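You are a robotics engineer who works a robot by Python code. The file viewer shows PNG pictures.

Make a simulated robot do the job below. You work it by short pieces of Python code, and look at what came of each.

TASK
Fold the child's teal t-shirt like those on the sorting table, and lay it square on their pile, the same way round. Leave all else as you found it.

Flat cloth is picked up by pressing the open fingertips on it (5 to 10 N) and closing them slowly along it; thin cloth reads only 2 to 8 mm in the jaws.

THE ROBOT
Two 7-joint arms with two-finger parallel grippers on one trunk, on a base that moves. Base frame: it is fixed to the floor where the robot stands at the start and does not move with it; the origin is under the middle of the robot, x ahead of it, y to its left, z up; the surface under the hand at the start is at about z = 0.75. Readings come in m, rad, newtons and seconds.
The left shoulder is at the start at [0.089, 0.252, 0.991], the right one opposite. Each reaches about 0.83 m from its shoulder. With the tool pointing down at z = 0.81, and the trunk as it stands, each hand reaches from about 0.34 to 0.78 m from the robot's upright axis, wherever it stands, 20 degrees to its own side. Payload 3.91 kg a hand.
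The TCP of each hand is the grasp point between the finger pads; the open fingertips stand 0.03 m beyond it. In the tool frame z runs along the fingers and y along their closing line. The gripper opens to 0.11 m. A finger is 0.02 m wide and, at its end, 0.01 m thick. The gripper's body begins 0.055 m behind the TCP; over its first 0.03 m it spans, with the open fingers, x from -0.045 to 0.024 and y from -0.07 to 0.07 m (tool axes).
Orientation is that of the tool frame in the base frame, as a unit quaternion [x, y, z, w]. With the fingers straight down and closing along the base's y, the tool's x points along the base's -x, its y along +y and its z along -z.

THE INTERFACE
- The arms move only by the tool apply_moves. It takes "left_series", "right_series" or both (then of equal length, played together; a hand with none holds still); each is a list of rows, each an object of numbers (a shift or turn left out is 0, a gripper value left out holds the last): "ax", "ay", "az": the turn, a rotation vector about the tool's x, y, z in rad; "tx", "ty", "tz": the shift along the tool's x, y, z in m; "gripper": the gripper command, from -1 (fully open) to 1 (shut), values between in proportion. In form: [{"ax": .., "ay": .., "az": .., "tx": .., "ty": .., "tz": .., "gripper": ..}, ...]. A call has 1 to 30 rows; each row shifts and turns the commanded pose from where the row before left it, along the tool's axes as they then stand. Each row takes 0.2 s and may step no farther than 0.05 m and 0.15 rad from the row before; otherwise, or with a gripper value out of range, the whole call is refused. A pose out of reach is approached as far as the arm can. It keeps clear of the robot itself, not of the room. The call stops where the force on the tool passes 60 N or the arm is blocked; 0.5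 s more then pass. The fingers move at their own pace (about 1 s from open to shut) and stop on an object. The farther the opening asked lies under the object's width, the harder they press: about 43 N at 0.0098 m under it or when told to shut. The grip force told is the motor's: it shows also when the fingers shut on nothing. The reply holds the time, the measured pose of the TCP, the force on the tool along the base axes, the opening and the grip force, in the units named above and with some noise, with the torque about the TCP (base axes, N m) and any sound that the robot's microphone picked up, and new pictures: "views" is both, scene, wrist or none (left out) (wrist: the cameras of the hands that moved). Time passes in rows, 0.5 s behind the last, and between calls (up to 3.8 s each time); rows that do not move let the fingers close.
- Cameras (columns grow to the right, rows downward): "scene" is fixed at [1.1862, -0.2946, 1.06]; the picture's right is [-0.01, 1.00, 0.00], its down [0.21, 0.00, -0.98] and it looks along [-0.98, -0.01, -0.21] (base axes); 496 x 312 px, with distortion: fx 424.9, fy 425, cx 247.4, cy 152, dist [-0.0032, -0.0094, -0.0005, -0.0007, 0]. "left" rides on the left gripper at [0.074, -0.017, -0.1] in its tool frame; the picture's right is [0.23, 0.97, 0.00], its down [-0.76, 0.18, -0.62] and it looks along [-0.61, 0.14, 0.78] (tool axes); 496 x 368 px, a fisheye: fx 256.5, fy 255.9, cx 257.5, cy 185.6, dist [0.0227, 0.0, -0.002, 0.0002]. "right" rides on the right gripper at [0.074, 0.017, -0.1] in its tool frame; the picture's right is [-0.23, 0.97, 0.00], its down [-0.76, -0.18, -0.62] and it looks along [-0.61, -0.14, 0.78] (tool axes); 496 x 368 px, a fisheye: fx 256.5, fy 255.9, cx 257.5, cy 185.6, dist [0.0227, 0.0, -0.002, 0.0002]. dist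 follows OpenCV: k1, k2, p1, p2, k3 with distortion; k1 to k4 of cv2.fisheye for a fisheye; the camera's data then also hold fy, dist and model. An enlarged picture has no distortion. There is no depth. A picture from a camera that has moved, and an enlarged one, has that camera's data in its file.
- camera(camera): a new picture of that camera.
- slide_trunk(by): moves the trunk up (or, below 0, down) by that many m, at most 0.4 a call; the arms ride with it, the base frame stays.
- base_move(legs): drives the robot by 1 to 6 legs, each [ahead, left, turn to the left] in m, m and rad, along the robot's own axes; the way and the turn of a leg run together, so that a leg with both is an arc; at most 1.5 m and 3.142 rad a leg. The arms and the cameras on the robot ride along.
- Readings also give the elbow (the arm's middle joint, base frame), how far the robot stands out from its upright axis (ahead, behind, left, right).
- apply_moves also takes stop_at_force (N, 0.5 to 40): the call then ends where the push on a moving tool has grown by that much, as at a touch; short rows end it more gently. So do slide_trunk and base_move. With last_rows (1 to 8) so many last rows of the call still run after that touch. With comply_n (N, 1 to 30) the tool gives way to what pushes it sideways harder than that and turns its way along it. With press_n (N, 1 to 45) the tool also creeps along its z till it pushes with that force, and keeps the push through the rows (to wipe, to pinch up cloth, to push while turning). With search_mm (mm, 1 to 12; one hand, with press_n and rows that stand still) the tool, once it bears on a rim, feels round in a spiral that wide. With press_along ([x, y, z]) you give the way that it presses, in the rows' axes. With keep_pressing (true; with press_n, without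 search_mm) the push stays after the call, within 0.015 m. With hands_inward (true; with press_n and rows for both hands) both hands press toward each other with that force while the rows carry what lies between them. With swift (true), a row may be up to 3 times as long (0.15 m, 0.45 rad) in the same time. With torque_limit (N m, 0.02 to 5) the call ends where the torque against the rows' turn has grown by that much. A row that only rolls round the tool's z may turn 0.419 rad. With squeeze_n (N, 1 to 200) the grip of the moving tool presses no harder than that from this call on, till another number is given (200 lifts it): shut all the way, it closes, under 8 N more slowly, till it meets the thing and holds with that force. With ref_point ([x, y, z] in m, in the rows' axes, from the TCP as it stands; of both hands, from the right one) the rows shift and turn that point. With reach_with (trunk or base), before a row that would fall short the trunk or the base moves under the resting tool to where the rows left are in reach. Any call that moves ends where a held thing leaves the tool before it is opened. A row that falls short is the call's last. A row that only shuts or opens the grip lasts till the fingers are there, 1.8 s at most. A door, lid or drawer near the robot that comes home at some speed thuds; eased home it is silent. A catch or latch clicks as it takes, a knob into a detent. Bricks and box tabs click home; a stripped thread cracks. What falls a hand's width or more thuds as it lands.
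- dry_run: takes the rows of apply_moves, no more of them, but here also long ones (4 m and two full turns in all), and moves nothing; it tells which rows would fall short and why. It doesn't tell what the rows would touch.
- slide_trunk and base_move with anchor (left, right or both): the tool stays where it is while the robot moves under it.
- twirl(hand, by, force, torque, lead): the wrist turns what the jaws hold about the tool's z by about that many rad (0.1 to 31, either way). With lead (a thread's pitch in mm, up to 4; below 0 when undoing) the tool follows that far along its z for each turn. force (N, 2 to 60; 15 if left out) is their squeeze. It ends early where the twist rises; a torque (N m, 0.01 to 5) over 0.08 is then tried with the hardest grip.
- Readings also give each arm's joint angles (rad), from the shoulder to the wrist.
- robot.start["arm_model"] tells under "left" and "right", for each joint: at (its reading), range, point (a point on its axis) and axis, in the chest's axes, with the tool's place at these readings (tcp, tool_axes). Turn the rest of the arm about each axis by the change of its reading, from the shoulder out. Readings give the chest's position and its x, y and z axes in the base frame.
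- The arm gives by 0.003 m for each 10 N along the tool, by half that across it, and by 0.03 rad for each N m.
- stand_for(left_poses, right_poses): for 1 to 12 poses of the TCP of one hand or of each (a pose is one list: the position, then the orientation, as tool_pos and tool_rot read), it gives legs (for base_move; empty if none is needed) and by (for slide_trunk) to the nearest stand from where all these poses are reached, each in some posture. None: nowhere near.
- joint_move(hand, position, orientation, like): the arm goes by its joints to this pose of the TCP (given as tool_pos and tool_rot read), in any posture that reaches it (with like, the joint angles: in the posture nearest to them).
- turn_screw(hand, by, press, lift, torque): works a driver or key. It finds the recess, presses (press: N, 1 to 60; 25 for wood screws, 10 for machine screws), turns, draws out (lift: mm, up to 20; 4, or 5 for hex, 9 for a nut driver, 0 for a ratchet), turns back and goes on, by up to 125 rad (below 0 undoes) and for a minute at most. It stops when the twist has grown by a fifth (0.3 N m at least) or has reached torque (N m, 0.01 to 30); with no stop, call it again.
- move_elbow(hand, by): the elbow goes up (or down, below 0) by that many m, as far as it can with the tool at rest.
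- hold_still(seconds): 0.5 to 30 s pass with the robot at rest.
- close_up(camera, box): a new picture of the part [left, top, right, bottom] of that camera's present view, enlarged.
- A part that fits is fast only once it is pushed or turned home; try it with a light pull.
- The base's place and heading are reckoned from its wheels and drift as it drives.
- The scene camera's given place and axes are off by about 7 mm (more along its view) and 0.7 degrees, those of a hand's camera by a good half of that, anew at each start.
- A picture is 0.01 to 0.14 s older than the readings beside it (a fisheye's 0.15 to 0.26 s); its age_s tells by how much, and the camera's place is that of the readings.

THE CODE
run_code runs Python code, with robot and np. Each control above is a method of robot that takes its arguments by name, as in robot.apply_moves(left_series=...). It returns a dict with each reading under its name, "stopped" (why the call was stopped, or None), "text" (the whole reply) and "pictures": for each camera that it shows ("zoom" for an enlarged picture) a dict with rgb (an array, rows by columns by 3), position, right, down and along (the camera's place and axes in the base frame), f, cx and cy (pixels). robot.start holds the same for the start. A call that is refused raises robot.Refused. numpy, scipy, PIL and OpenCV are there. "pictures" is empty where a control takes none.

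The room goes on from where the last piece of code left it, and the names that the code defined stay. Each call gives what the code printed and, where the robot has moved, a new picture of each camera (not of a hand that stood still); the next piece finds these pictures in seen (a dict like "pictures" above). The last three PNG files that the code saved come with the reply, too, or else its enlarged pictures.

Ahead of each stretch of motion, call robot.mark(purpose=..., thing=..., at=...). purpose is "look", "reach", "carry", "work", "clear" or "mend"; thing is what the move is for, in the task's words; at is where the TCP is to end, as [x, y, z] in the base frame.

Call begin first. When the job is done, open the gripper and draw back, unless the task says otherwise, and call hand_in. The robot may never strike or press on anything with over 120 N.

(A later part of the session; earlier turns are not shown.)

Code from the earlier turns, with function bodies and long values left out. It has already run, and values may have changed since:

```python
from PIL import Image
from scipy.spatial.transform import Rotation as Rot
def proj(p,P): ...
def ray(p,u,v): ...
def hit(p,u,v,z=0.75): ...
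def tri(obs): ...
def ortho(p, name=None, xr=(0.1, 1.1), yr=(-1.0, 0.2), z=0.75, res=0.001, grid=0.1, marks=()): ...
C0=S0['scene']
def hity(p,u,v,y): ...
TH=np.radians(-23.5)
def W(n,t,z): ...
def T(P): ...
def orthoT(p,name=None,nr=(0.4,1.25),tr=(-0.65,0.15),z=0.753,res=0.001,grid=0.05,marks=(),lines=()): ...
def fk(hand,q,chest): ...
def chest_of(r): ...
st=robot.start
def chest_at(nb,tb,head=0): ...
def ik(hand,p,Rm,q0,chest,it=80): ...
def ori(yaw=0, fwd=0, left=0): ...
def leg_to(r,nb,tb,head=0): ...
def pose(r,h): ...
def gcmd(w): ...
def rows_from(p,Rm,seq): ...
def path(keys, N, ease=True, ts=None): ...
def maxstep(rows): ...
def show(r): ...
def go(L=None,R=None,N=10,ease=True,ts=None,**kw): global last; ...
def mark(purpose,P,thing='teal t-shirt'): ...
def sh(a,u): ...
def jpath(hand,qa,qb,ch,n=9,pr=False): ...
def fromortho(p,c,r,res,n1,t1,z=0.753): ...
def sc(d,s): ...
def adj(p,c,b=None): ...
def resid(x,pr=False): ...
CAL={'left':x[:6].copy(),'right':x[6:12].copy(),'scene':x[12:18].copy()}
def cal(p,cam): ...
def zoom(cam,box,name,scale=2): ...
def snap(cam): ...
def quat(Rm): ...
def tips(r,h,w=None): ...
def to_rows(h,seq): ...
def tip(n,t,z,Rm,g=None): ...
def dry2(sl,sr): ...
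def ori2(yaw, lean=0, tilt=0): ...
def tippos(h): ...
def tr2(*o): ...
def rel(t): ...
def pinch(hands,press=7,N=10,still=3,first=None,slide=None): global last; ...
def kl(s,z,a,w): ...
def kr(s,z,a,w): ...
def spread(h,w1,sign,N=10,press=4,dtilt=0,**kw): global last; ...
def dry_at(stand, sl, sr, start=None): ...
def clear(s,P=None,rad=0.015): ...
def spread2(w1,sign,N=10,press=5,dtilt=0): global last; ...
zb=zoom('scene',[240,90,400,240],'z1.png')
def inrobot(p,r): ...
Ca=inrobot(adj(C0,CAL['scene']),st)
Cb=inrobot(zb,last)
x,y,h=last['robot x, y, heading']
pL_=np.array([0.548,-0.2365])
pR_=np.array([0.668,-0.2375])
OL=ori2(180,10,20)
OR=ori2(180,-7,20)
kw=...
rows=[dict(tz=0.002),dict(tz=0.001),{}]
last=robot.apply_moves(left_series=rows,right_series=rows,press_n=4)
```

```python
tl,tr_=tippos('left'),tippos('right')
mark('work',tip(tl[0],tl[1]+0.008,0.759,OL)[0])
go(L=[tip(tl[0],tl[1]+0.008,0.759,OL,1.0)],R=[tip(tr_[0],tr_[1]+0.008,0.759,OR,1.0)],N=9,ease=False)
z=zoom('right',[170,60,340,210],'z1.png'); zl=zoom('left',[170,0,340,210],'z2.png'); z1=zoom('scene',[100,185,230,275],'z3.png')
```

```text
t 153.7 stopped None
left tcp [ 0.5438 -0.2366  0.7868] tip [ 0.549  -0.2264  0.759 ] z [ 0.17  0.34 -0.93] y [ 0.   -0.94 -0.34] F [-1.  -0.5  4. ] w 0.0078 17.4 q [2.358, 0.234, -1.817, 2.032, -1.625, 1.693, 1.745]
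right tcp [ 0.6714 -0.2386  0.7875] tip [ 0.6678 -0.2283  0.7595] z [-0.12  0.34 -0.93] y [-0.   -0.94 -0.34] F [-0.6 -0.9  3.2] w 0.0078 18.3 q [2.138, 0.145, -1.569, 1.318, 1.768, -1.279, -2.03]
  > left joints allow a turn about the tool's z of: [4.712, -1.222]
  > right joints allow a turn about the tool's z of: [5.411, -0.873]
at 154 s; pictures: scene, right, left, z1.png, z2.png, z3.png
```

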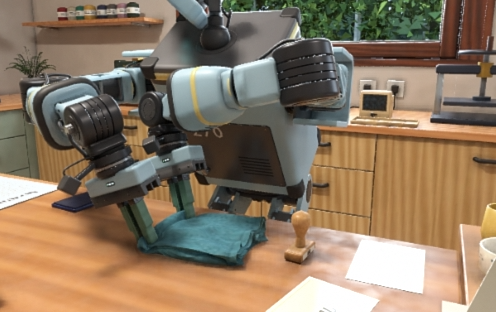

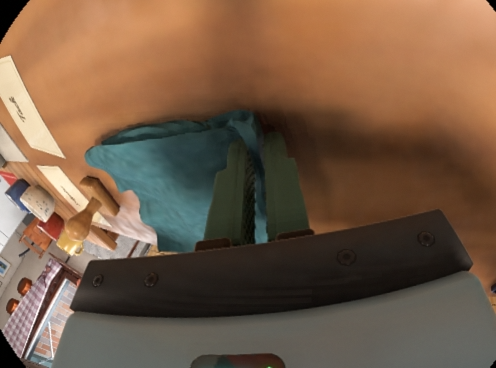

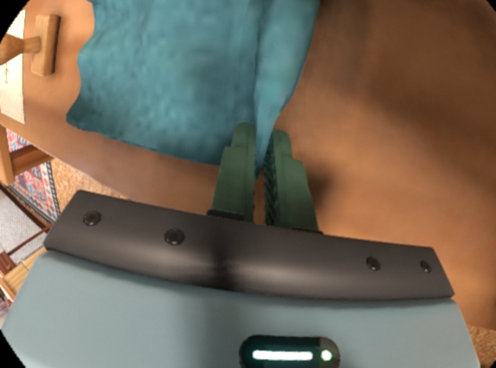

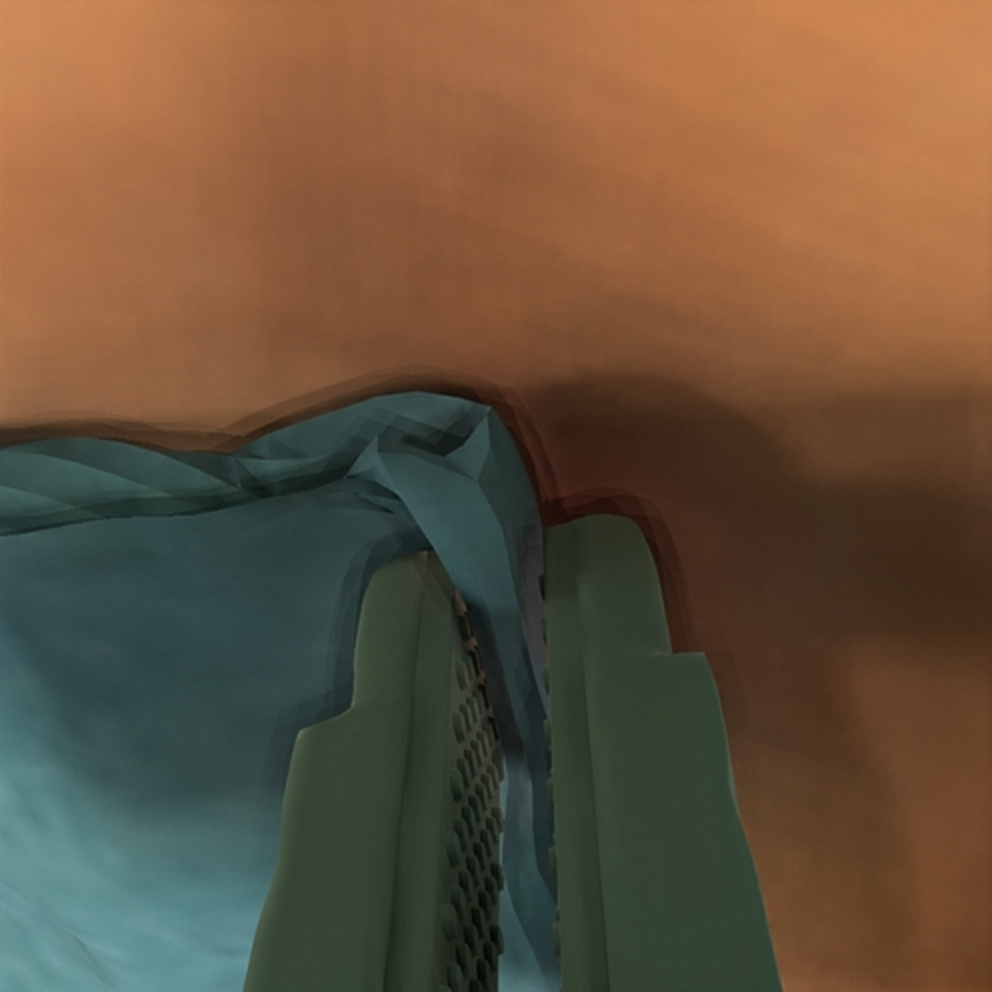

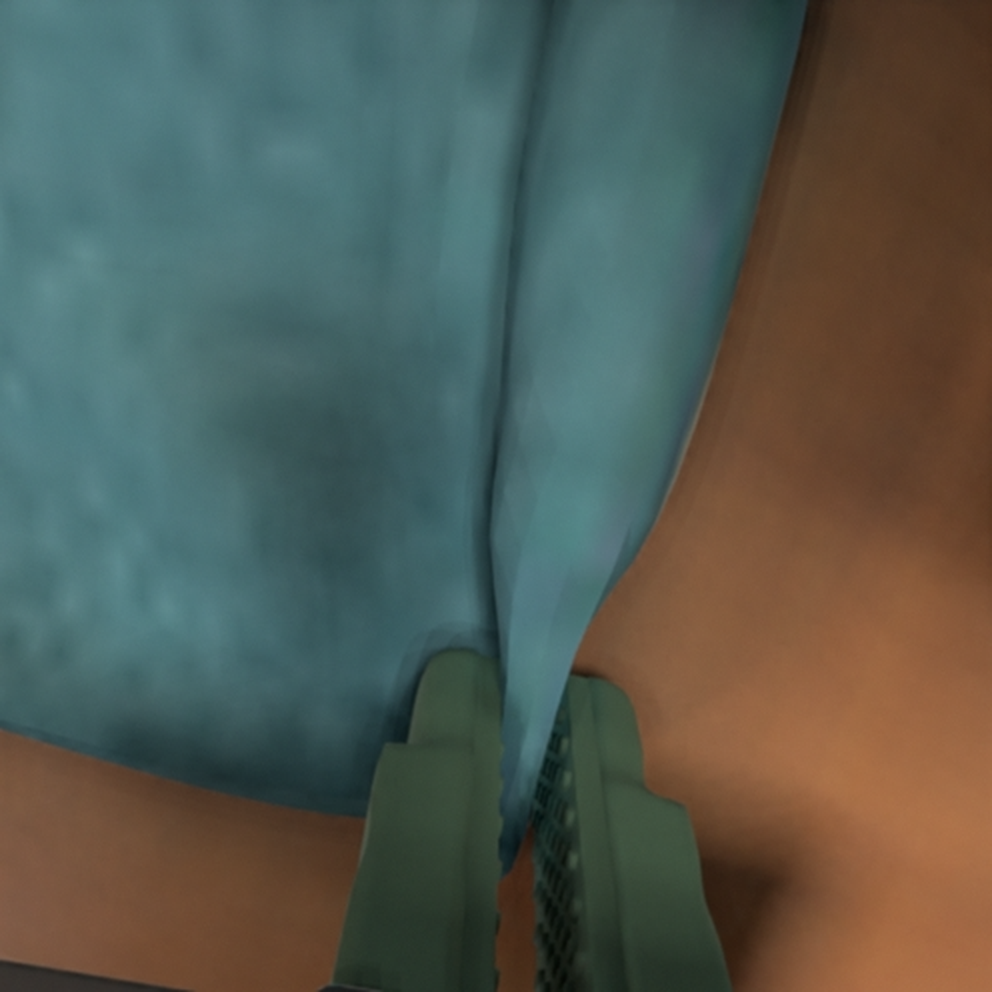

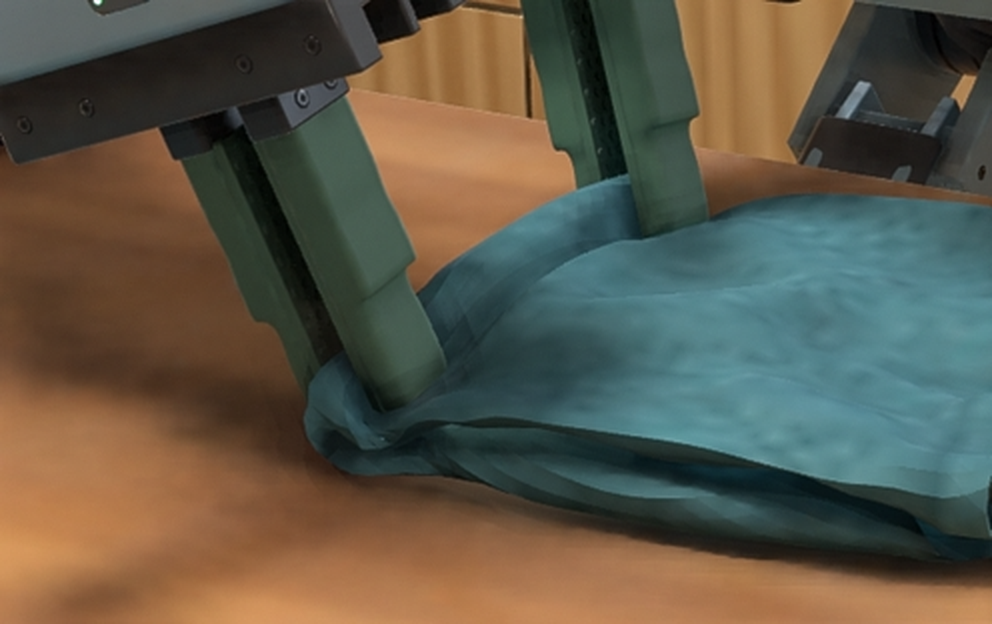

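```python
tl,tr_=tippos('left'),tippos('right')
arc=[(-0.222,0.81,20,0),(-0.205,0.89,18,0.005),(-0.195,0.975,15,0.015)]
KL=[tip(tl[0]+dn,t,z,ori2(180,10,a)) for t,z,a,dn in arc]; KR=[tip(tr_[0]+dn+0.001,t-0.001,z,ori2(180,-7,a)) for t,z,a,dn in arc]
mark('carry',KL[-1][0])
kw=dict(L=KL,R=KR,N=15)
go(dry=True,**kw); go(**kw)
z=zoom('right',[130,0,380,230],'z1.png'); zl=zoom('left',[130,0,380,210],'z2.png'); z1=zoom('scene',[70,70,300,290],'z3.png')
```

```text
every row is in reach
t 157.1 stopped None
left tcp [ 0.5606 -0.2024  1.0024] tip [ 0.5658 -0.1947  0.9739] z [ 0.17  0.26 -0.95] y [-0.   -0.96 -0.26] F [ 0.   0.2 -0.7] w 0.0075 16.5 q [2.726, 0.41, -1.548, 1.922, -1.232, 1.873, 1.468]
right tcp [ 0.6882 -0.204   1.0007] tip [ 0.6847 -0.1963  0.9719] z [-0.12  0.26 -0.96] y [ 0.   -0.97 -0.26] F [ 0.   0.4 -1.4] w 0.007 15.5 q [2.494, -0.134, -1.403, 0.817, 1.946, -1.7, -2.112]
  > left joints allow a turn about the tool's z of: [4.363, -1.571]
  > right joints allow a turn about the tool's z of: [5.236, -0.873]
at 158 s; pictures: scene, right, left, z1.png, z2.png, z3.png
```

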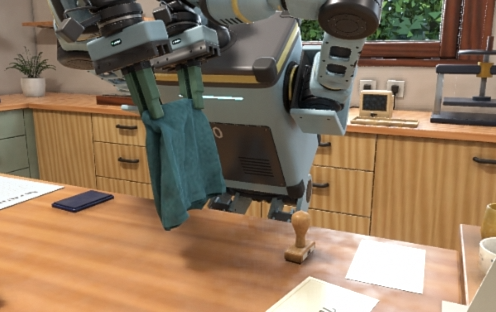

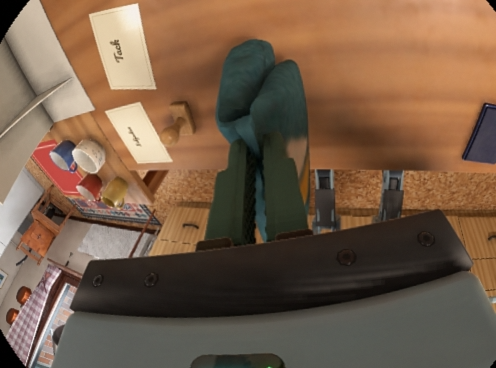

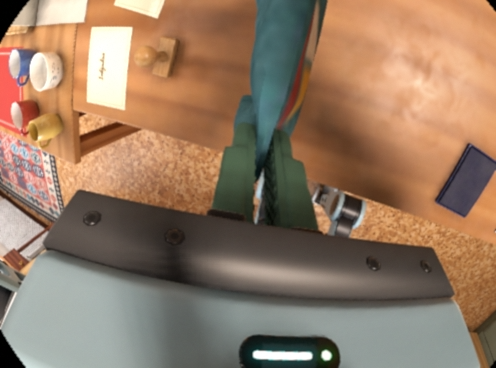

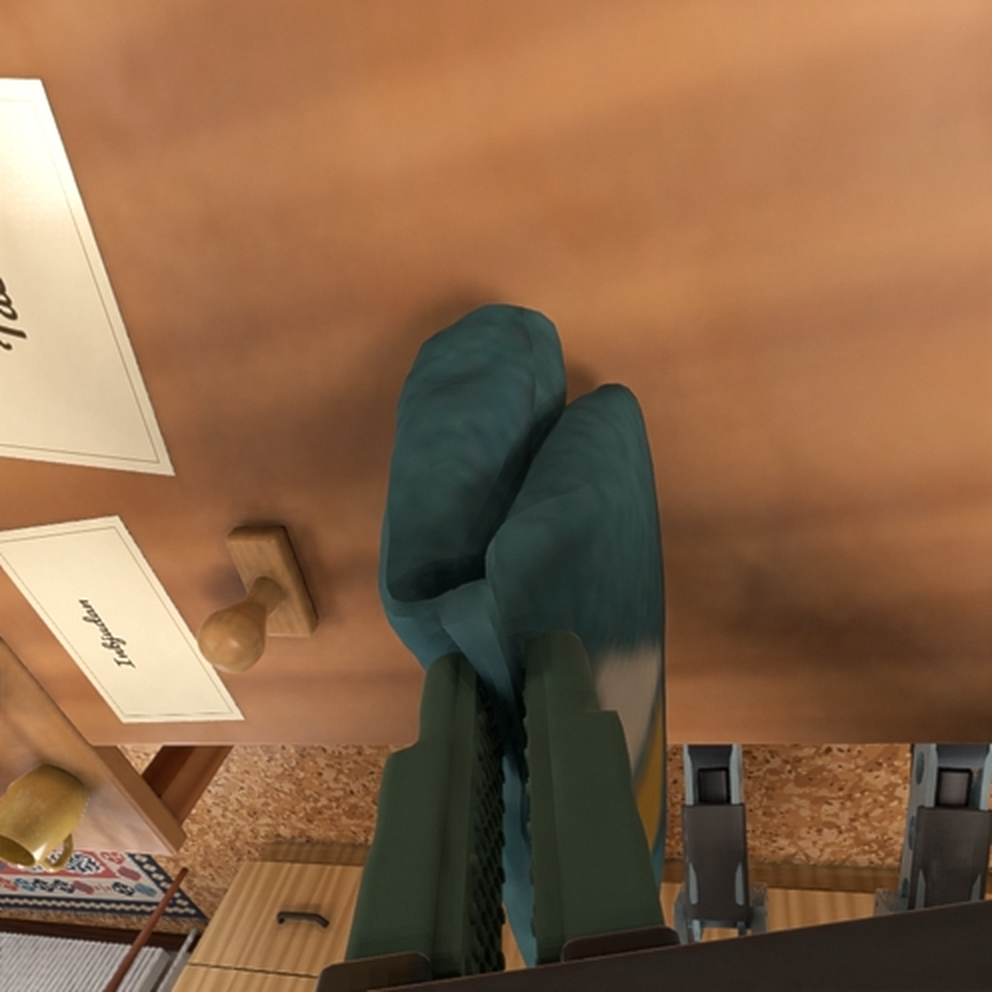

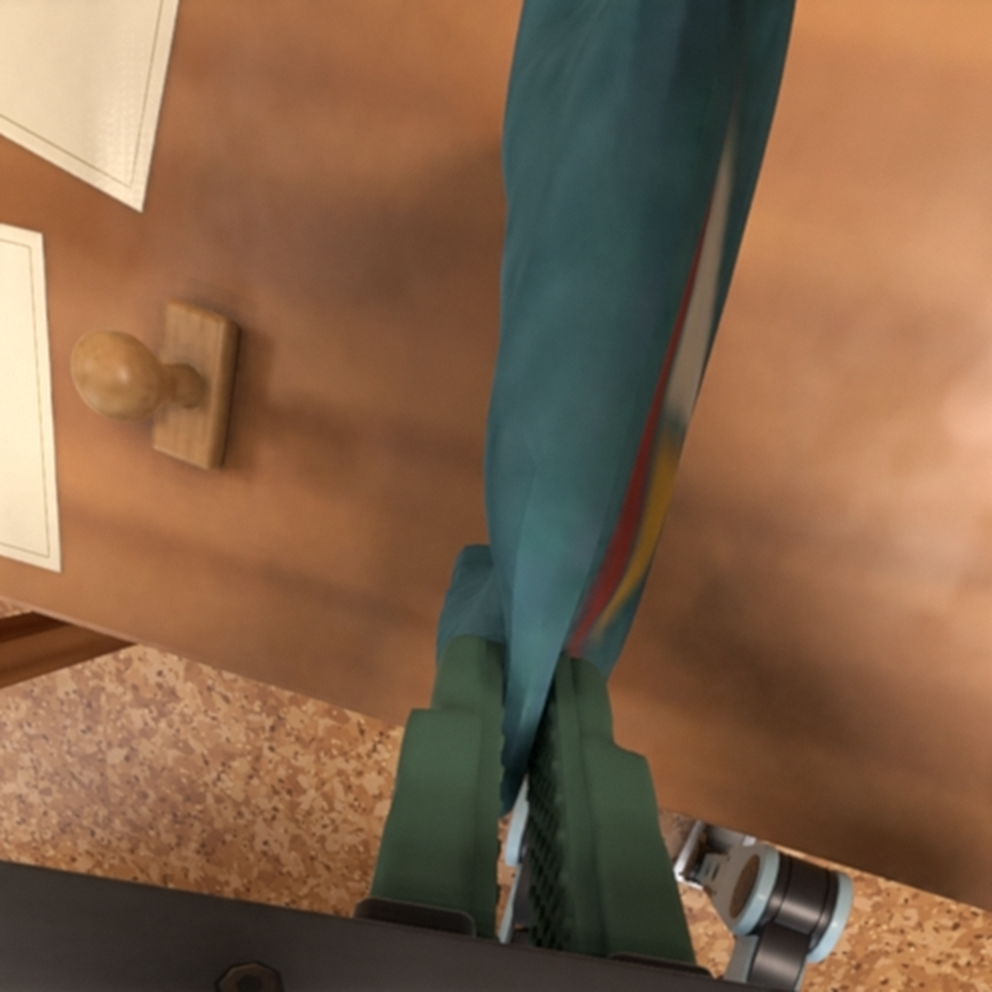

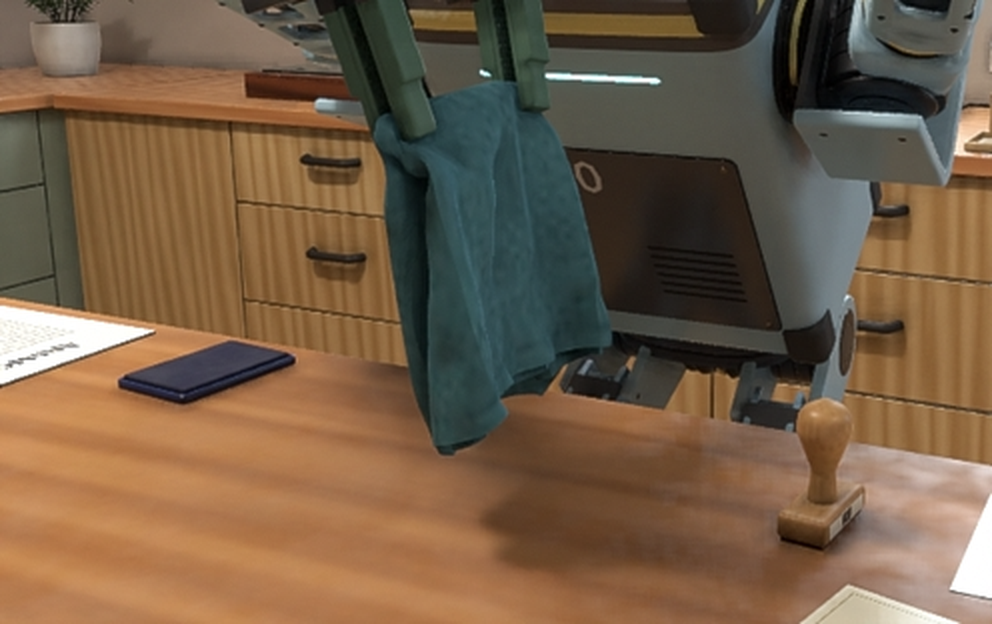

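```python
print(last['text'] if 'text' in last else last.keys())
print(tippos('left'), tippos('right'))
```

```text
t: 157.1
left_tool_pos: [0.4334, -0.4092, 1.0024]
left_tool_rot: [0.964, -0.214, 0.11, -0.112]
left_force: [0.1, 0.2, -0.7]
left_wrist_torque: [-0.03, 0.0, 0.01]
left_grip_width: 0.0075
left_gripper_force: 16.5
left_joint angles: [2.726, 0.41, -1.548, 1.922, -1.232, 1.873, 1.468]
left_elbow: [0.4691, -0.1496, 1.1527]
right_tool_pos: [0.5498, -0.4615, 1.0007]
right_tool_rot: [0.971, -0.192, -0.031, -0.139]
right_force: [0.2, 0.4, -1.4]
right_wrist_torque: [0.0, 0.01, 0.02]
right_grip_width: 0.007
right_gripper_force: 15.5
right_joint angles: [2.494, -0.134, -1.403, 0.817, 1.946, -1.7, -2.112]
right_elbow: [0.29, -0.6528, 1.0942]
left joints allow a turn about the tool's z of: [4.363, -1.571]
right joints allow a turn about the tool's z of: [5.236, -0.873]
trunk travel left (down, up): [-0.252, 0.262]
robot x, y, heading: [-0.0104, -0.3329, -0.405]
stands out: [0.675, 0.321, 0.414, 0.314]
chest position: [0.0605, -0.3596, 1.0059]
chest axes: [[0.742, -0.3198, -0.5893], [0.3958, 0.9183, 0.0], [0.5411, -0.2332, 0.8079]]
[ 0.56575688 -0.19468512  0.97387903] [ 0.68466296 -0.19631856  0.97191694]
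at 158 s; pictures: none, as the robot has not moved
```

```python
for c in ['scene','left','right']:
    p=snap(c); Image.fromarray(p['rgb']).resize((p['rgb'].shape[1]*2,p['rgb'].shape[0]*2),Image.LANCZOS).save(f'{c}_now.png')
print(robot.start['arm_model']['left'].keys() if hasattr(robot.start['arm_model']['left'],'keys') else robot.start['arm_model']['left'])
```

```text
dict_keys(['at', 'range', 'point', 'axis', 'slides', 'tcp', 'tool_axes'])
at 158 s; pictures: scene_now.png, left_now.png, right_now.png
```

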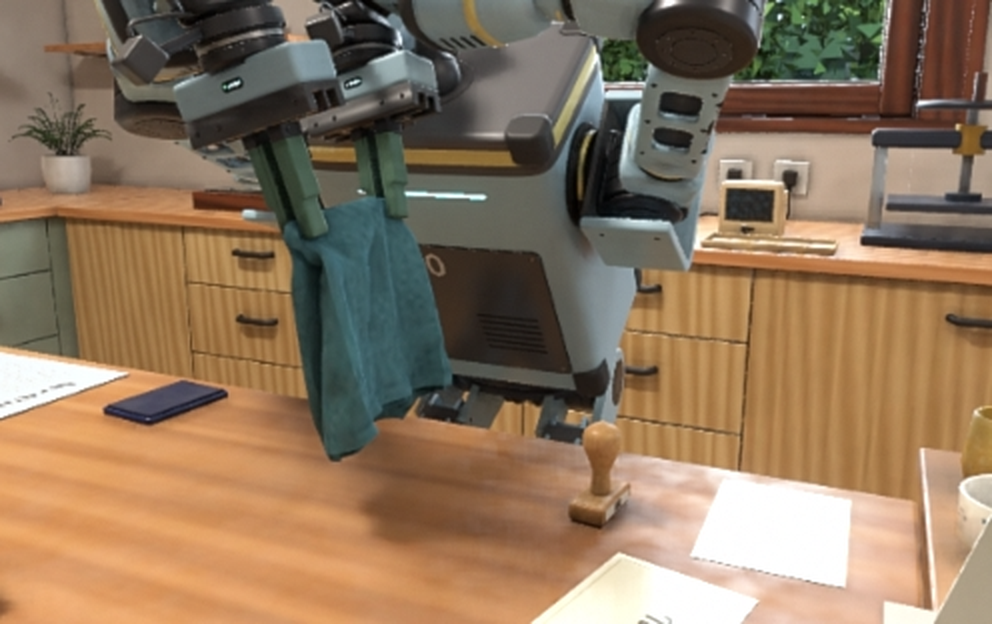

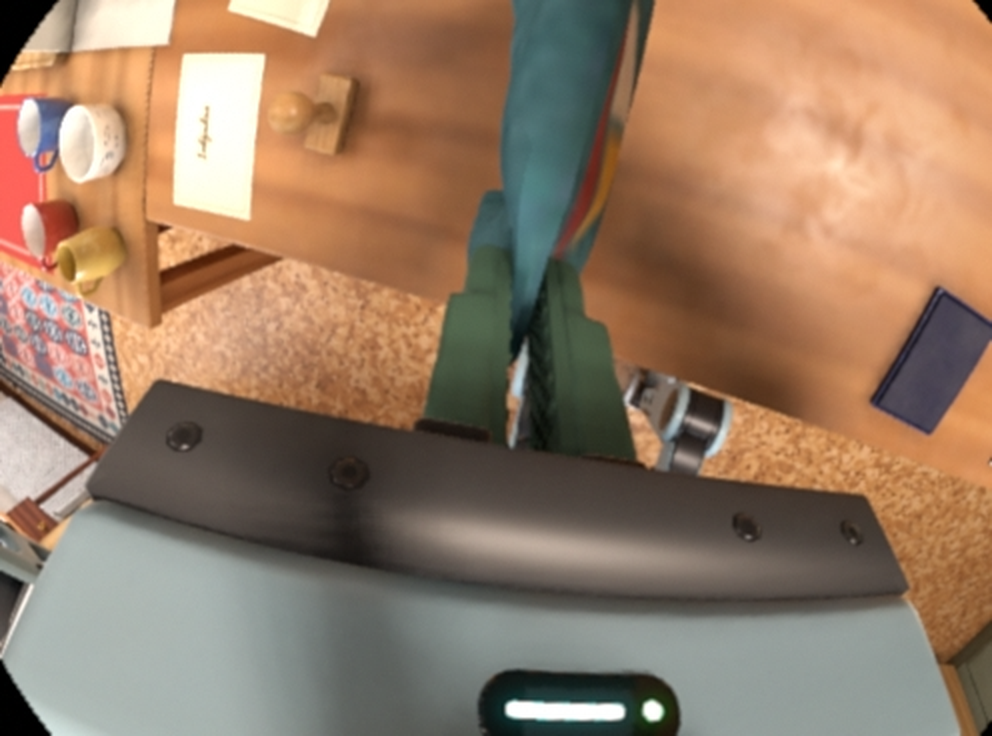

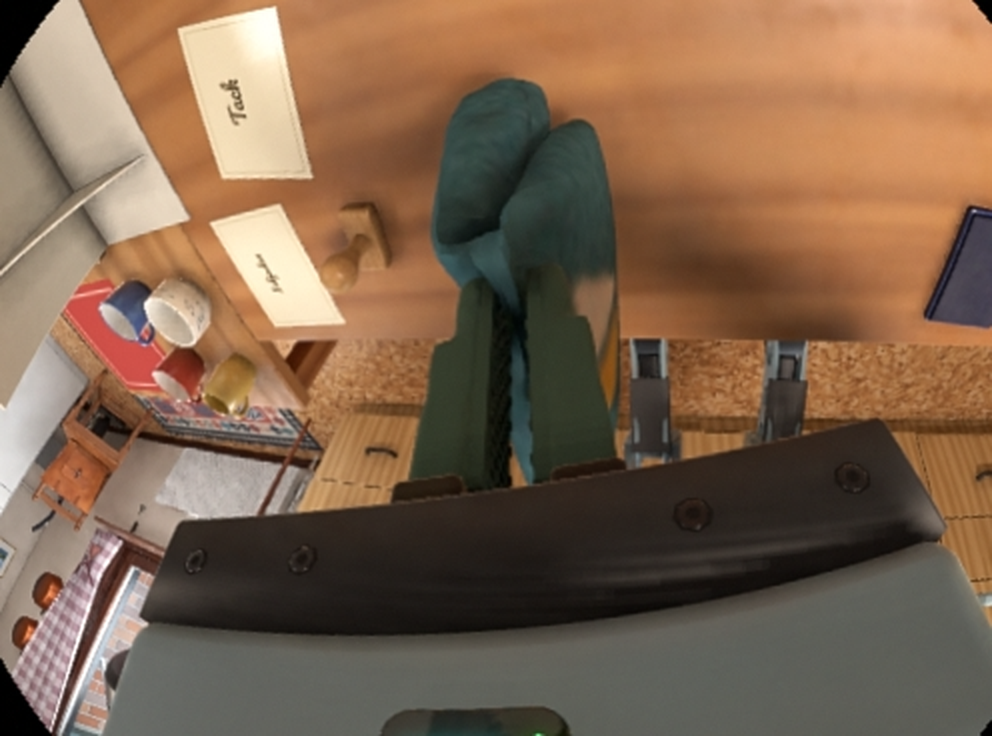

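```python
def pair(mn,mt,z,yaw,tilt,sp=0.119,ll=9,lr=-8,g=None):
    a=np.radians(yaw-180)   # direction left->right hand: +n at yaw 180, -t at yaw 90
    d=np.array([np.cos(a),np.sin(a)])
    L=np.array([mn,mt])-d*sp/2; R=np.array([mn,mt])+d*sp/2
    return tip(L[0],L[1],z,ori2(yaw,ll,tilt),g), tip(R[0],R[1],z,ori2(yaw,lr,tilt),g)
ks=[]
for u in np.linspace(0,1,7)[1:]:
    ks.append(pair(0.625+0.055*u,-0.1955-0.095*u**1.3,0.973+0.022*min(1,2*u),180-90*u,15+15*u,ll=10-1*u,lr=-7-1*u))
KL=[k[0] for k in ks]; KR=[k[1] for k in ks]
go(L=KL,R=KR,N=18,ts=np.linspace(0,1,7),dry=True)
for tb in(-0.16,-0.18,-0.20,-0.22):
    seq=[pair(0.88,-0.181,0.995,90,30),pair(0.97,-0.181,0.96,90,30),pair(1.06,-0.181,0.89,90,33),pair(1.14,-0.181,0.81,90,36),pair(1.17,-0.181,0.82,90,44)]
    print(tb,dry_at((0.325,tb,0),[s[0] for s in seq],[s[1] for s in seq]))
```

```text
every row is in reach
-0.16 left hand would fall short: row 1 (row 1: the arm would meet the other arm; short by 0.073 m and 0.96 rad; the last pose is in reach with the trunk moved by 0.05 m; with reach_with the robot looks for a place from which the rows are in reach)
-0.18 left hand would fall short: row 1 (row 1: the arm would meet the other arm; short by 0.067 m and 0.96 rad; the last pose is in reach with the trunk moved by 0.05 m; with reach_with the robot looks for a place from which the rows are in reach)
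-0.2 left hand would fall short: row 1 (row 1: the arm would meet the other arm; short by 0.064 m and 0.96 rad; another posture of the arm reaches the last pose; with reach_with the robot looks for a place from which the rows are in reach)
-0.22 left hand would fall short: row 1 (row 1: the arm would meet the other arm; short by 0.063 m and 0.96 rad; another posture of the arm reaches the last pose; with reach_with the robot looks for a place from which the rows are in reach)
at 158 s; pictures: scene
```

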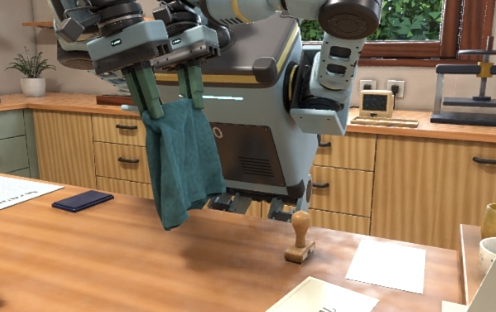

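```python
def dry_chain(pre,stand,seq):
    x,y,h=last['robot x, y, heading']; G=W(stand[0],stand[1],0); Rz=Rot.from_euler('z',h-(TH+np.radians(stand[2]))).as_matrix()
    f=lambda s:(Rz@(s[0]-G)+[x,y,0],Rz@s[1])
    sl=[(k[0][0],k[0][1]) for k in pre]+[f(s[0]) for s in seq]
    sr=[(k[1][0],k[1][1]) for k in pre]+[f(s[1]) for s in seq]
    return robot.dry_run(left_series=to_rows('left',sl),right_series=to_rows('right',sr))['text']
for tb in(-0.16,-0.18,-0.20,-0.22):
    seq=[pair(0.88,-0.181,0.995,90,30),pair(0.97,-0.181,0.96,90,30),pair(1.06,-0.181,0.89,90,33),pair(1.14,-0.181,0.81,90,36),pair(1.17,-0.181,0.82,90,44),pair(1.17,-0.181,0.87,90,44)]
    print(tb,dry_chain(ks,(0.325,tb,0),seq))
```

```text
-0.16 every row is in reach
-0.18 every row is in reach
-0.2 every row is in reach
-0.22 every row is in reach
at 158 s; pictures: scene
```

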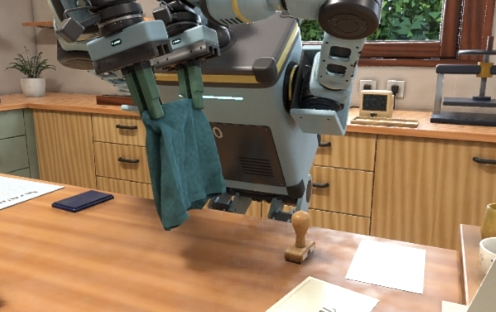

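```python
mark('carry',(KL[-1][0]+KR[-1][0])/2)
r=go(L=KL,R=KR,N=18,ts=np.linspace(0,1,7))
```

```text
t 161.9 stopped None
left tcp [ 0.6653 -0.228   1.0198] tip [ 0.6801 -0.2326  0.9941] z [ 0.49 -0.15 -0.86] y [-0.87 -0.   -0.5 ] F [-0.4 -0.3 -0.5] w 0.0073 15.1 q [2.559, 0.531, -1.412, 1.866, -1.646, 1.532, -0.25]
right tcp [ 0.6654 -0.3554  1.0221] tip [ 0.6802 -0.3513  0.9963] z [ 0.49  0.14 -0.86] y [-0.87  0.   -0.5 ] F [-0.6 -0.8 -0.9] w 0.0064 13.9 q [2.641, 0.452, -1.504, 1.819, 1.536, -1.487, -0.204]
  > left joints allow a turn about the tool's z of: [2.618, -3.316]
  > right joints allow a turn about the tool's z of: [3.142, -2.793]
at 162 s; pictures: scene, right, left
```

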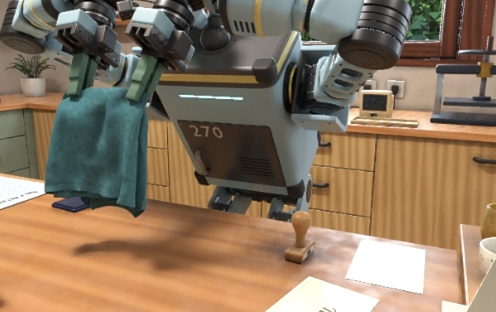

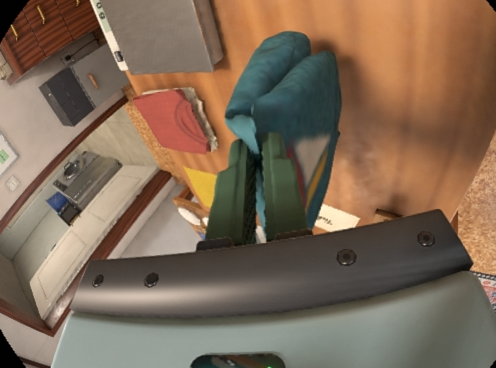

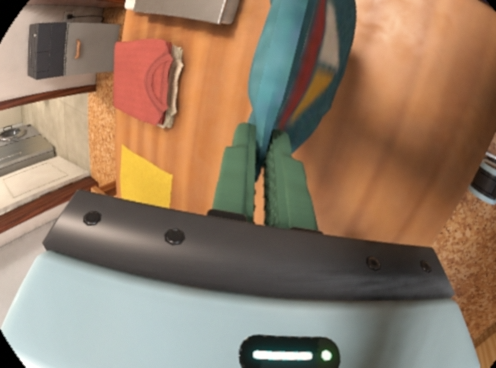

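```python
pl=snap('left'); pr=snap('right')
a=orthoT(pl,'oL.png',nr=(0.85,1.25),tr=(-0.4,0.0),z=0.78,res=0.0006)
b=orthoT(pr,'oR.png',nr=(0.85,1.25),tr=(-0.4,0.0),z=0.78,res=0.0006)
zs=zoom('scene',[20,60,200,240],'zs.png')
print(last['robot x, y, heading'],last['stands out'],last['chest position'])
```

```text
[-0.0104, -0.3329, -0.405] [0.567, 0.321, 0.46, 0.43] [0.0604, -0.3596, 1.0058]
at 164 s; pictures: oL.png, oR.png, zs.png
```

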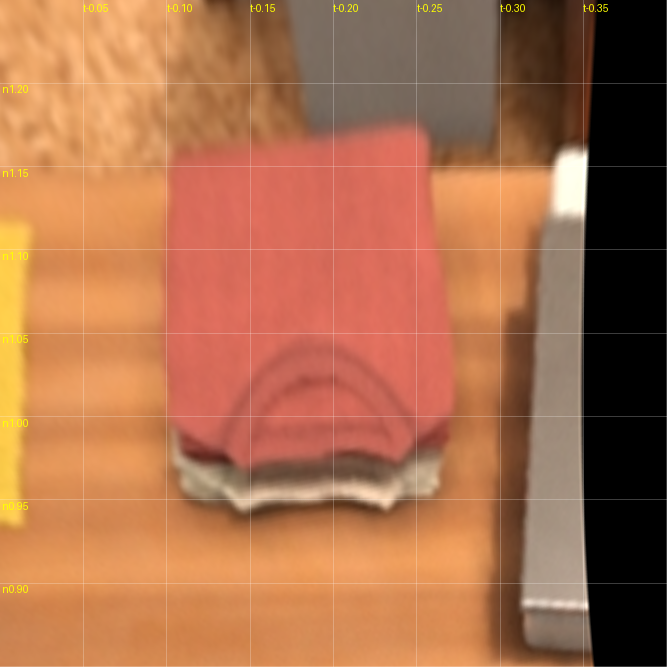

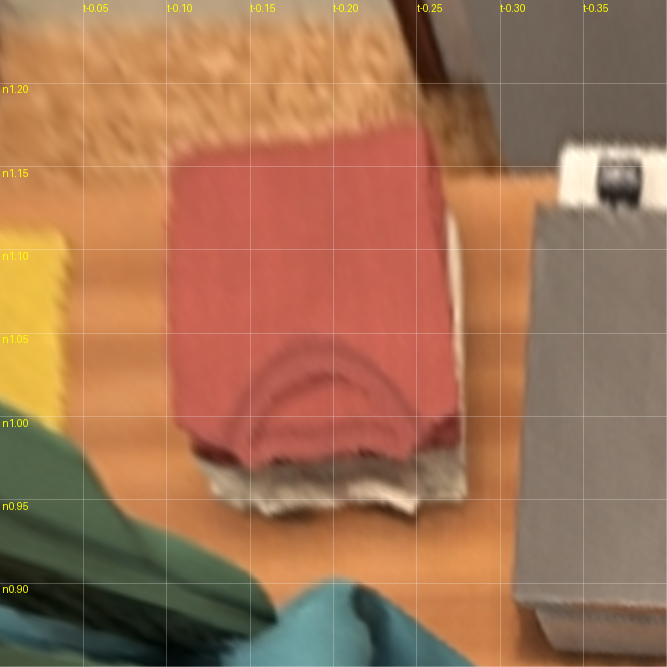

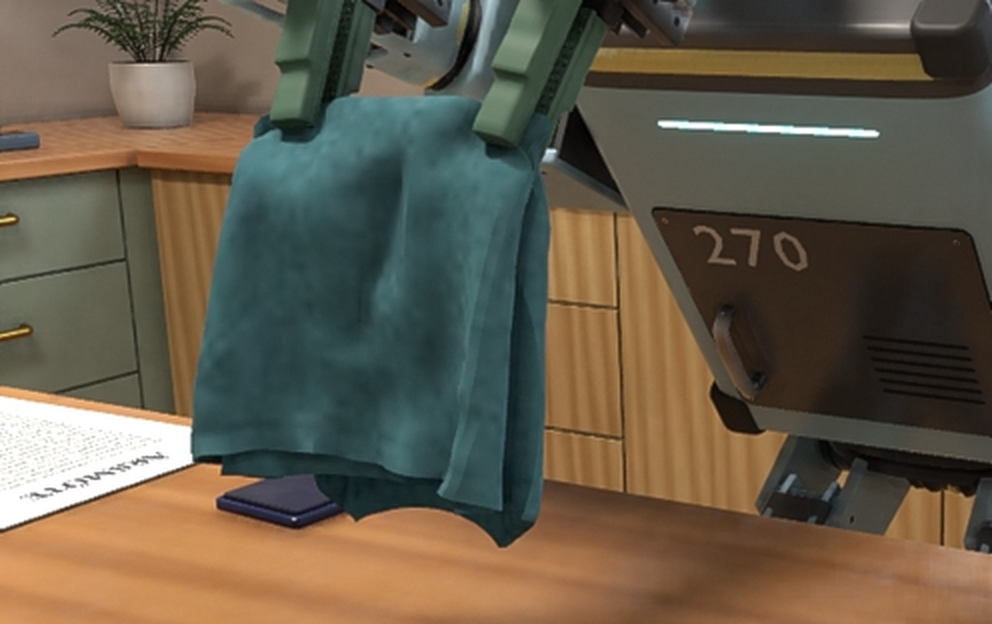

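```python
seq=[pair(0.90,-0.2,0.995,90,30),pair(0.97,-0.187,0.96,90,30),pair(1.06,-0.187,0.89,90,33),pair(1.14,-0.187,0.81,90,36),pair(1.17,-0.187,0.82,90,44),pair(1.17,-0.187,0.87,90,44)]
txt=dry_chain([],(0.325,-0.225,0),seq); print(txt)
if txt.startswith('every'):
    leg=leg_to(last,0.325,-0.225,0); print(leg)
    mark('carry',W(0.665+0.202,-0.292+0.084,1.021))
    last=robot.base_move(legs=[leg]); show(last); print(last['robot x, y, heading'],T(np.r_[last['robot x, y, heading'][:2],0]))
```

```text
every row is in reach
[0.20201093698988595, 0.08391624354547121, -0.005152374218667433]
t 165.9 stopped None
left tcp [ 0.8709 -0.1484  1.021 ] tip [ 0.8857 -0.1532  0.9953] z [ 0.49 -0.16 -0.86] y [-0.87  0.   -0.5 ] F [-0.4 -0.1 -0.8] w 0.0073 14.9 q [2.559, 0.532, -1.412, 1.869, -1.648, 1.532, -0.246]
right tcp [ 0.8697 -0.2769  1.0217] tip [ 0.8846 -0.273   0.9959] z [ 0.49  0.13 -0.86] y [-0.87  0.01 -0.5 ] F [-0.1 -1.6 -0.3] w 0.0064 13.3 q [2.641, 0.45, -1.504, 1.815, 1.538, -1.487, -0.206]
[0.2172, -0.3334, -0.417] [ 0.33212839 -0.21913953  0.        ]
at 166 s; pictures: scene, right, left
```

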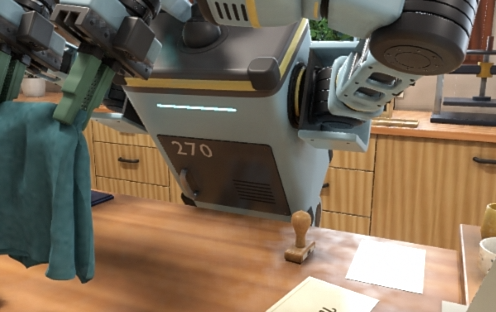

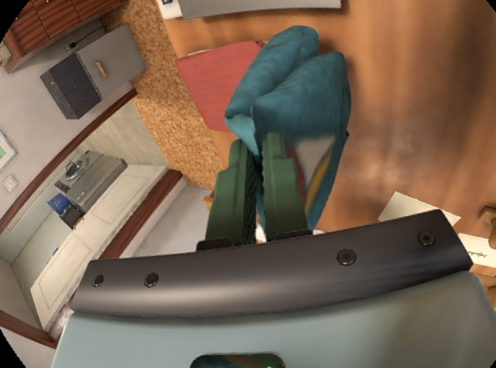

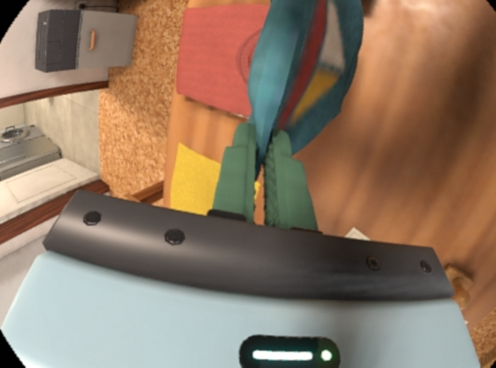

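```python
pl0,pr0=pl,pr
pl=snap('left'); pr=snap('right')
a=orthoT(pl,'oL.png',nr=(0.85,1.25),tr=(-0.4,0.0),z=0.78,res=0.0006)
b=orthoT(pr,'oR.png',nr=(0.85,1.25),tr=(-0.4,0.0),z=0.78,res=0.0006)
zs=zoom('scene',[0,90,200,312],'zs.png')
```

```text
at 172 s; pictures: oL.png, oR.png, zs.png
```

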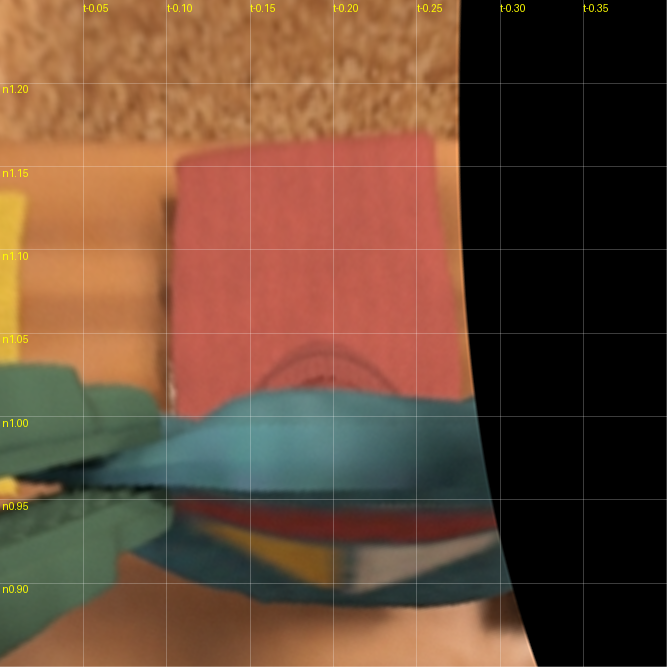

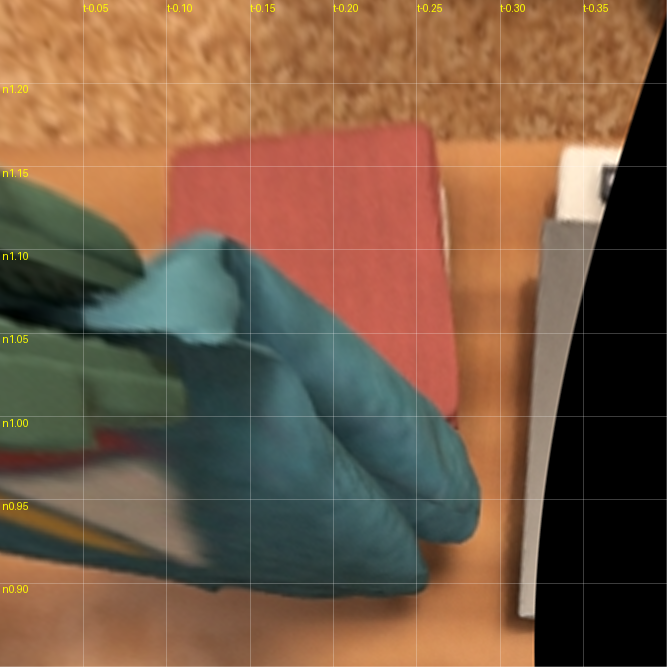

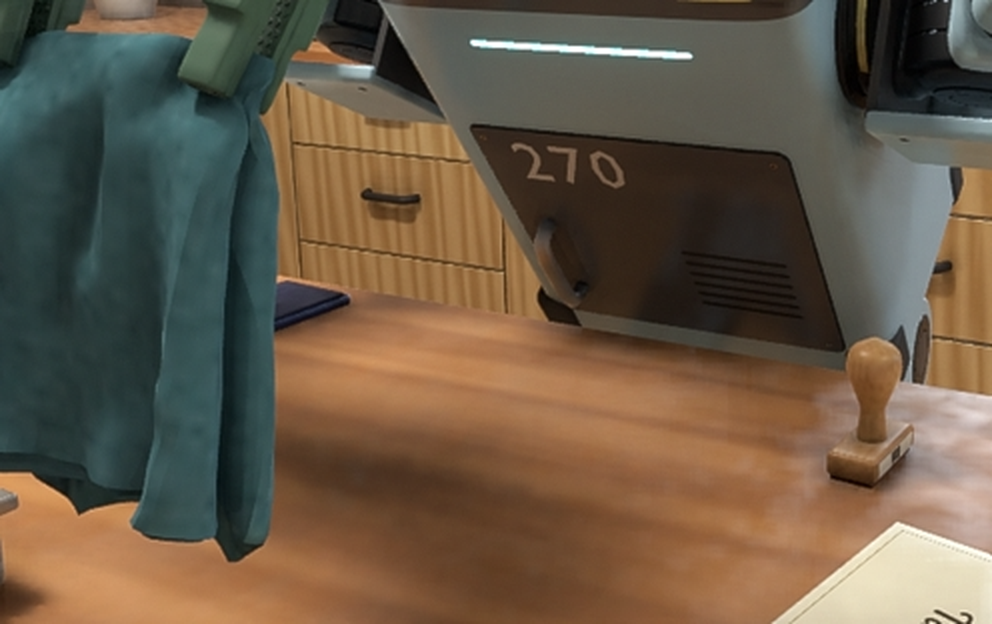

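```python
z_old=zoom('scene',[20,60,200,240],'tmp.png')
import copy
# the earlier view, moved along with the robot
x0,y0,h0=-0.0104,-0.3329,-0.405; x1,y1,h1=last['robot x, y, heading']
Rz=Rot.from_euler('z',h1-h0).as_matrix()
zo=dict(z_old); zo['position']=Rz@(np.array(z_old['position'])-[x0,y0,0])+[x1,y1,0]
for k in('right','down','along'): zo[k]=Rz@np.array(z_old[k])
print(zo.keys())
for nm,a,b in [('neckL',(503,547),(233,562)),('neckR',(357,521),(80,513)),('hemL',(502,511),(213,540)),('hemLin',(438,493),(133,527)),('fingerL',(474,137),(180,75))]:
    print(nm,tr2((zo,*a),(zs,*b)))
print(tippos('left'),tippos('right'))
import os; os.remove('tmp.png')
```

```text
dict_keys(['position', 'right', 'down', 'along', 'f', 'cx', 'cy', 'age_s', 'rgb'])
neckL (array([ 0.8876, -0.1601,  0.8011]), [array([-0.5,  0.1]), array([ 0.7, -0.2])])
neckR (array([ 0.8831, -0.2555,  0.7982]), [array([-0.8, -0.3]), array([1.1, 0.2])])
hemL (array([ 0.9193, -0.1334,  0.8335]), [array([-0.4,  0.2]), array([ 0.6, -0.3])])
hemLin (array([ 0.9379, -0.1518,  0.8443]), [array([0.4, 0.9]), array([-0.4, -1.3])])
fingerL (array([ 0.8866, -0.166 ,  0.9975]), [array([-1.2, -1.5]), array([1.5, 1.8])])
[ 0.885674   -0.15320525  0.99531789] [ 0.8845562  -0.27300606  0.99590435]
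at 173 s; pictures: 313_zoom.png
```

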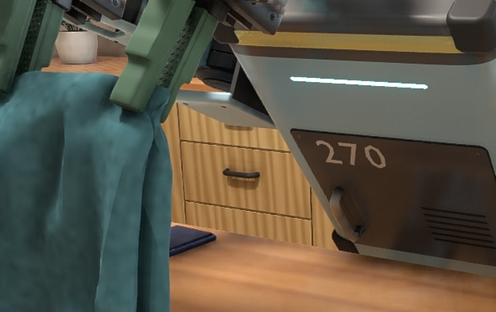

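```python
def dr(seq):
    return robot.dry_run(left_series=to_rows('left',[s[0][:2] for s in seq]),right_series=to_rows('right',[s[1][:2] for s in seq]))['text']
for tl in (20,24,27,30,33):
    seq=[pair(0.96,-0.19,0.96,91.5,28),pair(1.06,-0.188,0.875,91.5,tl),pair(1.15,-0.186,0.81,91.5,tl)]
    print(tl,dr(seq)[:260])
for n,z,tl in ((1.17,0.815,33),(1.17,0.815,36),(1.18,0.82,36),(1.18,0.82,40),(1.19,0.83,40),(1.19,0.83,44),(1.18,0.87,30),(1.18,0.87,35)):
    seq=[pair(0.96,-0.19,0.96,91.5,28),pair(1.06,-0.188,0.875,91.5,33),pair(n,-0.186,z,91.5,tl)]
    print(n,z,tl,dr(seq)[:260])
```

```text
20 left hand would fall short: row 3 (row 3: the arm is stretched; short by 0.025 m and 0.0 rad; no clear posture reaches the last pose from here; it does with the base 0.1 m ahead and 0.0 to the left; it does with the tool turned by [-0.227, -0.471, 0.07] rad ab
24 left hand would fall short: row 3 (row 3: the arm is stretched; short by 0.008 m and 0.0 rad; the last pose is in reach with the trunk moved by -0.05 m; with reach_with the robot looks for a place from which the rows are in reach)
right hand would fall short: 
27 right hand would fall short: row 3 (row 3: the arm is stretched; short by 0.028 m and 0.0 rad; no clear posture reaches the last pose from here; it does with the base 0.1 m ahead and 0.0 to the left; it does with the tool turned by [-0.157, -0.489, -0.07] rad 
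30 right hand would fall short: row 3 (row 3: the arm is stretched; short by 0.016 m and 0.0 rad; the last pose is in reach with the trunk moved by -0.1 m; with reach_with the robot looks for a place from which the rows are in reach)
33 right hand would fall short: row 3 (row 3: the arm is stretched; short by 0.004 m and 0.0 rad; the last pose is in reach with the trunk moved by -0.05 m; with reach_with the robot looks for a place from which the rows are in reach)
1.17 0.815 33 right hand would fall short: row 3 (row 3: the arm is stretched; short by 0.026 m and 0.0 rad; no clear posture reaches the last pose from here; it does with the base 0.1 m ahead and 0.0 to the left; with reach_with the robot looks for a place from which the r
1.17 0.815 36 right hand would fall short: row 3 (row 3: the arm is stretched; short by 0.016 m and 0.0 rad; the last pose is in reach with the trunk moved by -0.1 m; with reach_with the robot looks for a place from which the rows are in reach)
1.18 0.82 36 right hand would fall short: row 3 (row 3: the arm is stretched; short by 0.028 m and 0.017 rad; no clear posture reaches the last pose from here; it does with the base 0.1 m ahead and 0.0 to the left; with reach_with the robot looks for a place from which the
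1.18 0.82 40 right hand would fall short: row 3 (row 3: the arm is stretched; short by 0.015 m and 0.017 rad; the last pose is in reach with the trunk moved by -0.05 m; with reach_with the robot looks for a place from which the rows are in reach)
1.19 0.83 40 right hand would fall short: row 3 (row 3: the arm is stretched; short by 0.026 m and 0.017 rad; no clear posture reaches the last pose from here; it does with the base 0.1 m ahead and 0.0 to the left; with reach_with the robot looks for a place from which the
1.19 0.83 44 right hand would fall short: row 3 (row 3: the arm is stretched; short by 0.014 m and 0.017 rad; the last pose is in reach with the trunk moved by -0.05 m; with reach_with the robot looks for a place from which the rows are in reach)
1.18 0.87 30 left hand would fall short: row 3 (row 3: the arm is stretched; short by 0.019 m and 0.0 rad; no clear posture reaches the last pose from here; it does with the base 0.1 m ahead and 0.0 to the left; it does with the tool turned by [-0.227, -0.471, 0.07] rad ab
1.18 0.87 35 right hand would fall short: row 3 (row 3: the arm is stretched; short by 0.031 m and 0.0 rad; no clear posture reaches the last pose from here; it does with the base 0.1 m ahead and 0.0 to the left; with reach_with the robot looks for a place from which the r
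at 173 s; pictures: scene
```

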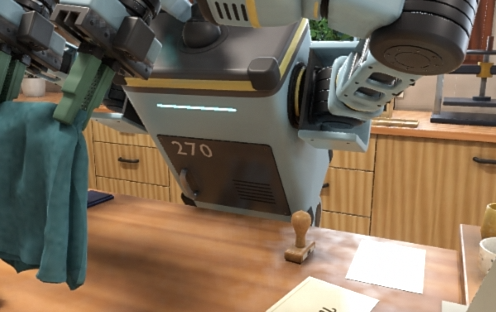

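```python
import re
def short(seq):
    t=dr(seq)
    if t.startswith('every'): return {}
    out={}
    for l in t.split('\n'):
        m=re.match(r'(\w+) hand would fall short: (.*?)\(.*?short by ([\d.]+) m',l)
        if m: out[m.group(1)]=(m.group(2).strip(),float(m.group(3)))
    return out
for ll,lr in((9,-8),(11,-13),(13,-18)):
    for tl in(35,40,45,50):
        o=short([pair(0.96,-0.19,0.96,91.5,30),pair(1.06,-0.188,0.875,91.5,33),pair(1.20,-0.186,0.825,91.5,tl,ll=ll,lr=lr)])
        print(ll,lr,tl,o)
```

```text
9 -8 35 {'left': ('row 3', 0.023), 'right': ('row 3', 0.052)}
9 -8 40 {'left': ('row 3', 0.007), 'right': ('row 3', 0.039)}
9 -8 45 {'right': ('row 3', 0.024)}
9 -8 50 {'right': ('row 3', 0.008)}
11 -13 35 {'left': ('row 3', 0.023), 'right': ('row 3', 0.05)}
11 -13 40 {'left': ('row 3', 0.006), 'right': ('row 3', 0.037)}
11 -13 45 {'right': ('row 3', 0.021)}
11 -13 50 {'right': ('row 3', 0.005)}
13 -18 35 {'left': ('row 3', 0.021), 'right': ('row 3', 0.049)}
13 -18 40 {'left': ('row 3', 0.005), 'right': ('row 3', 0.034)}
13 -18 45 {'right': ('row 3', 0.019)}
13 -18 50 {'right': ('row 3', 0.004)}
at 173 s; pictures: scene
```

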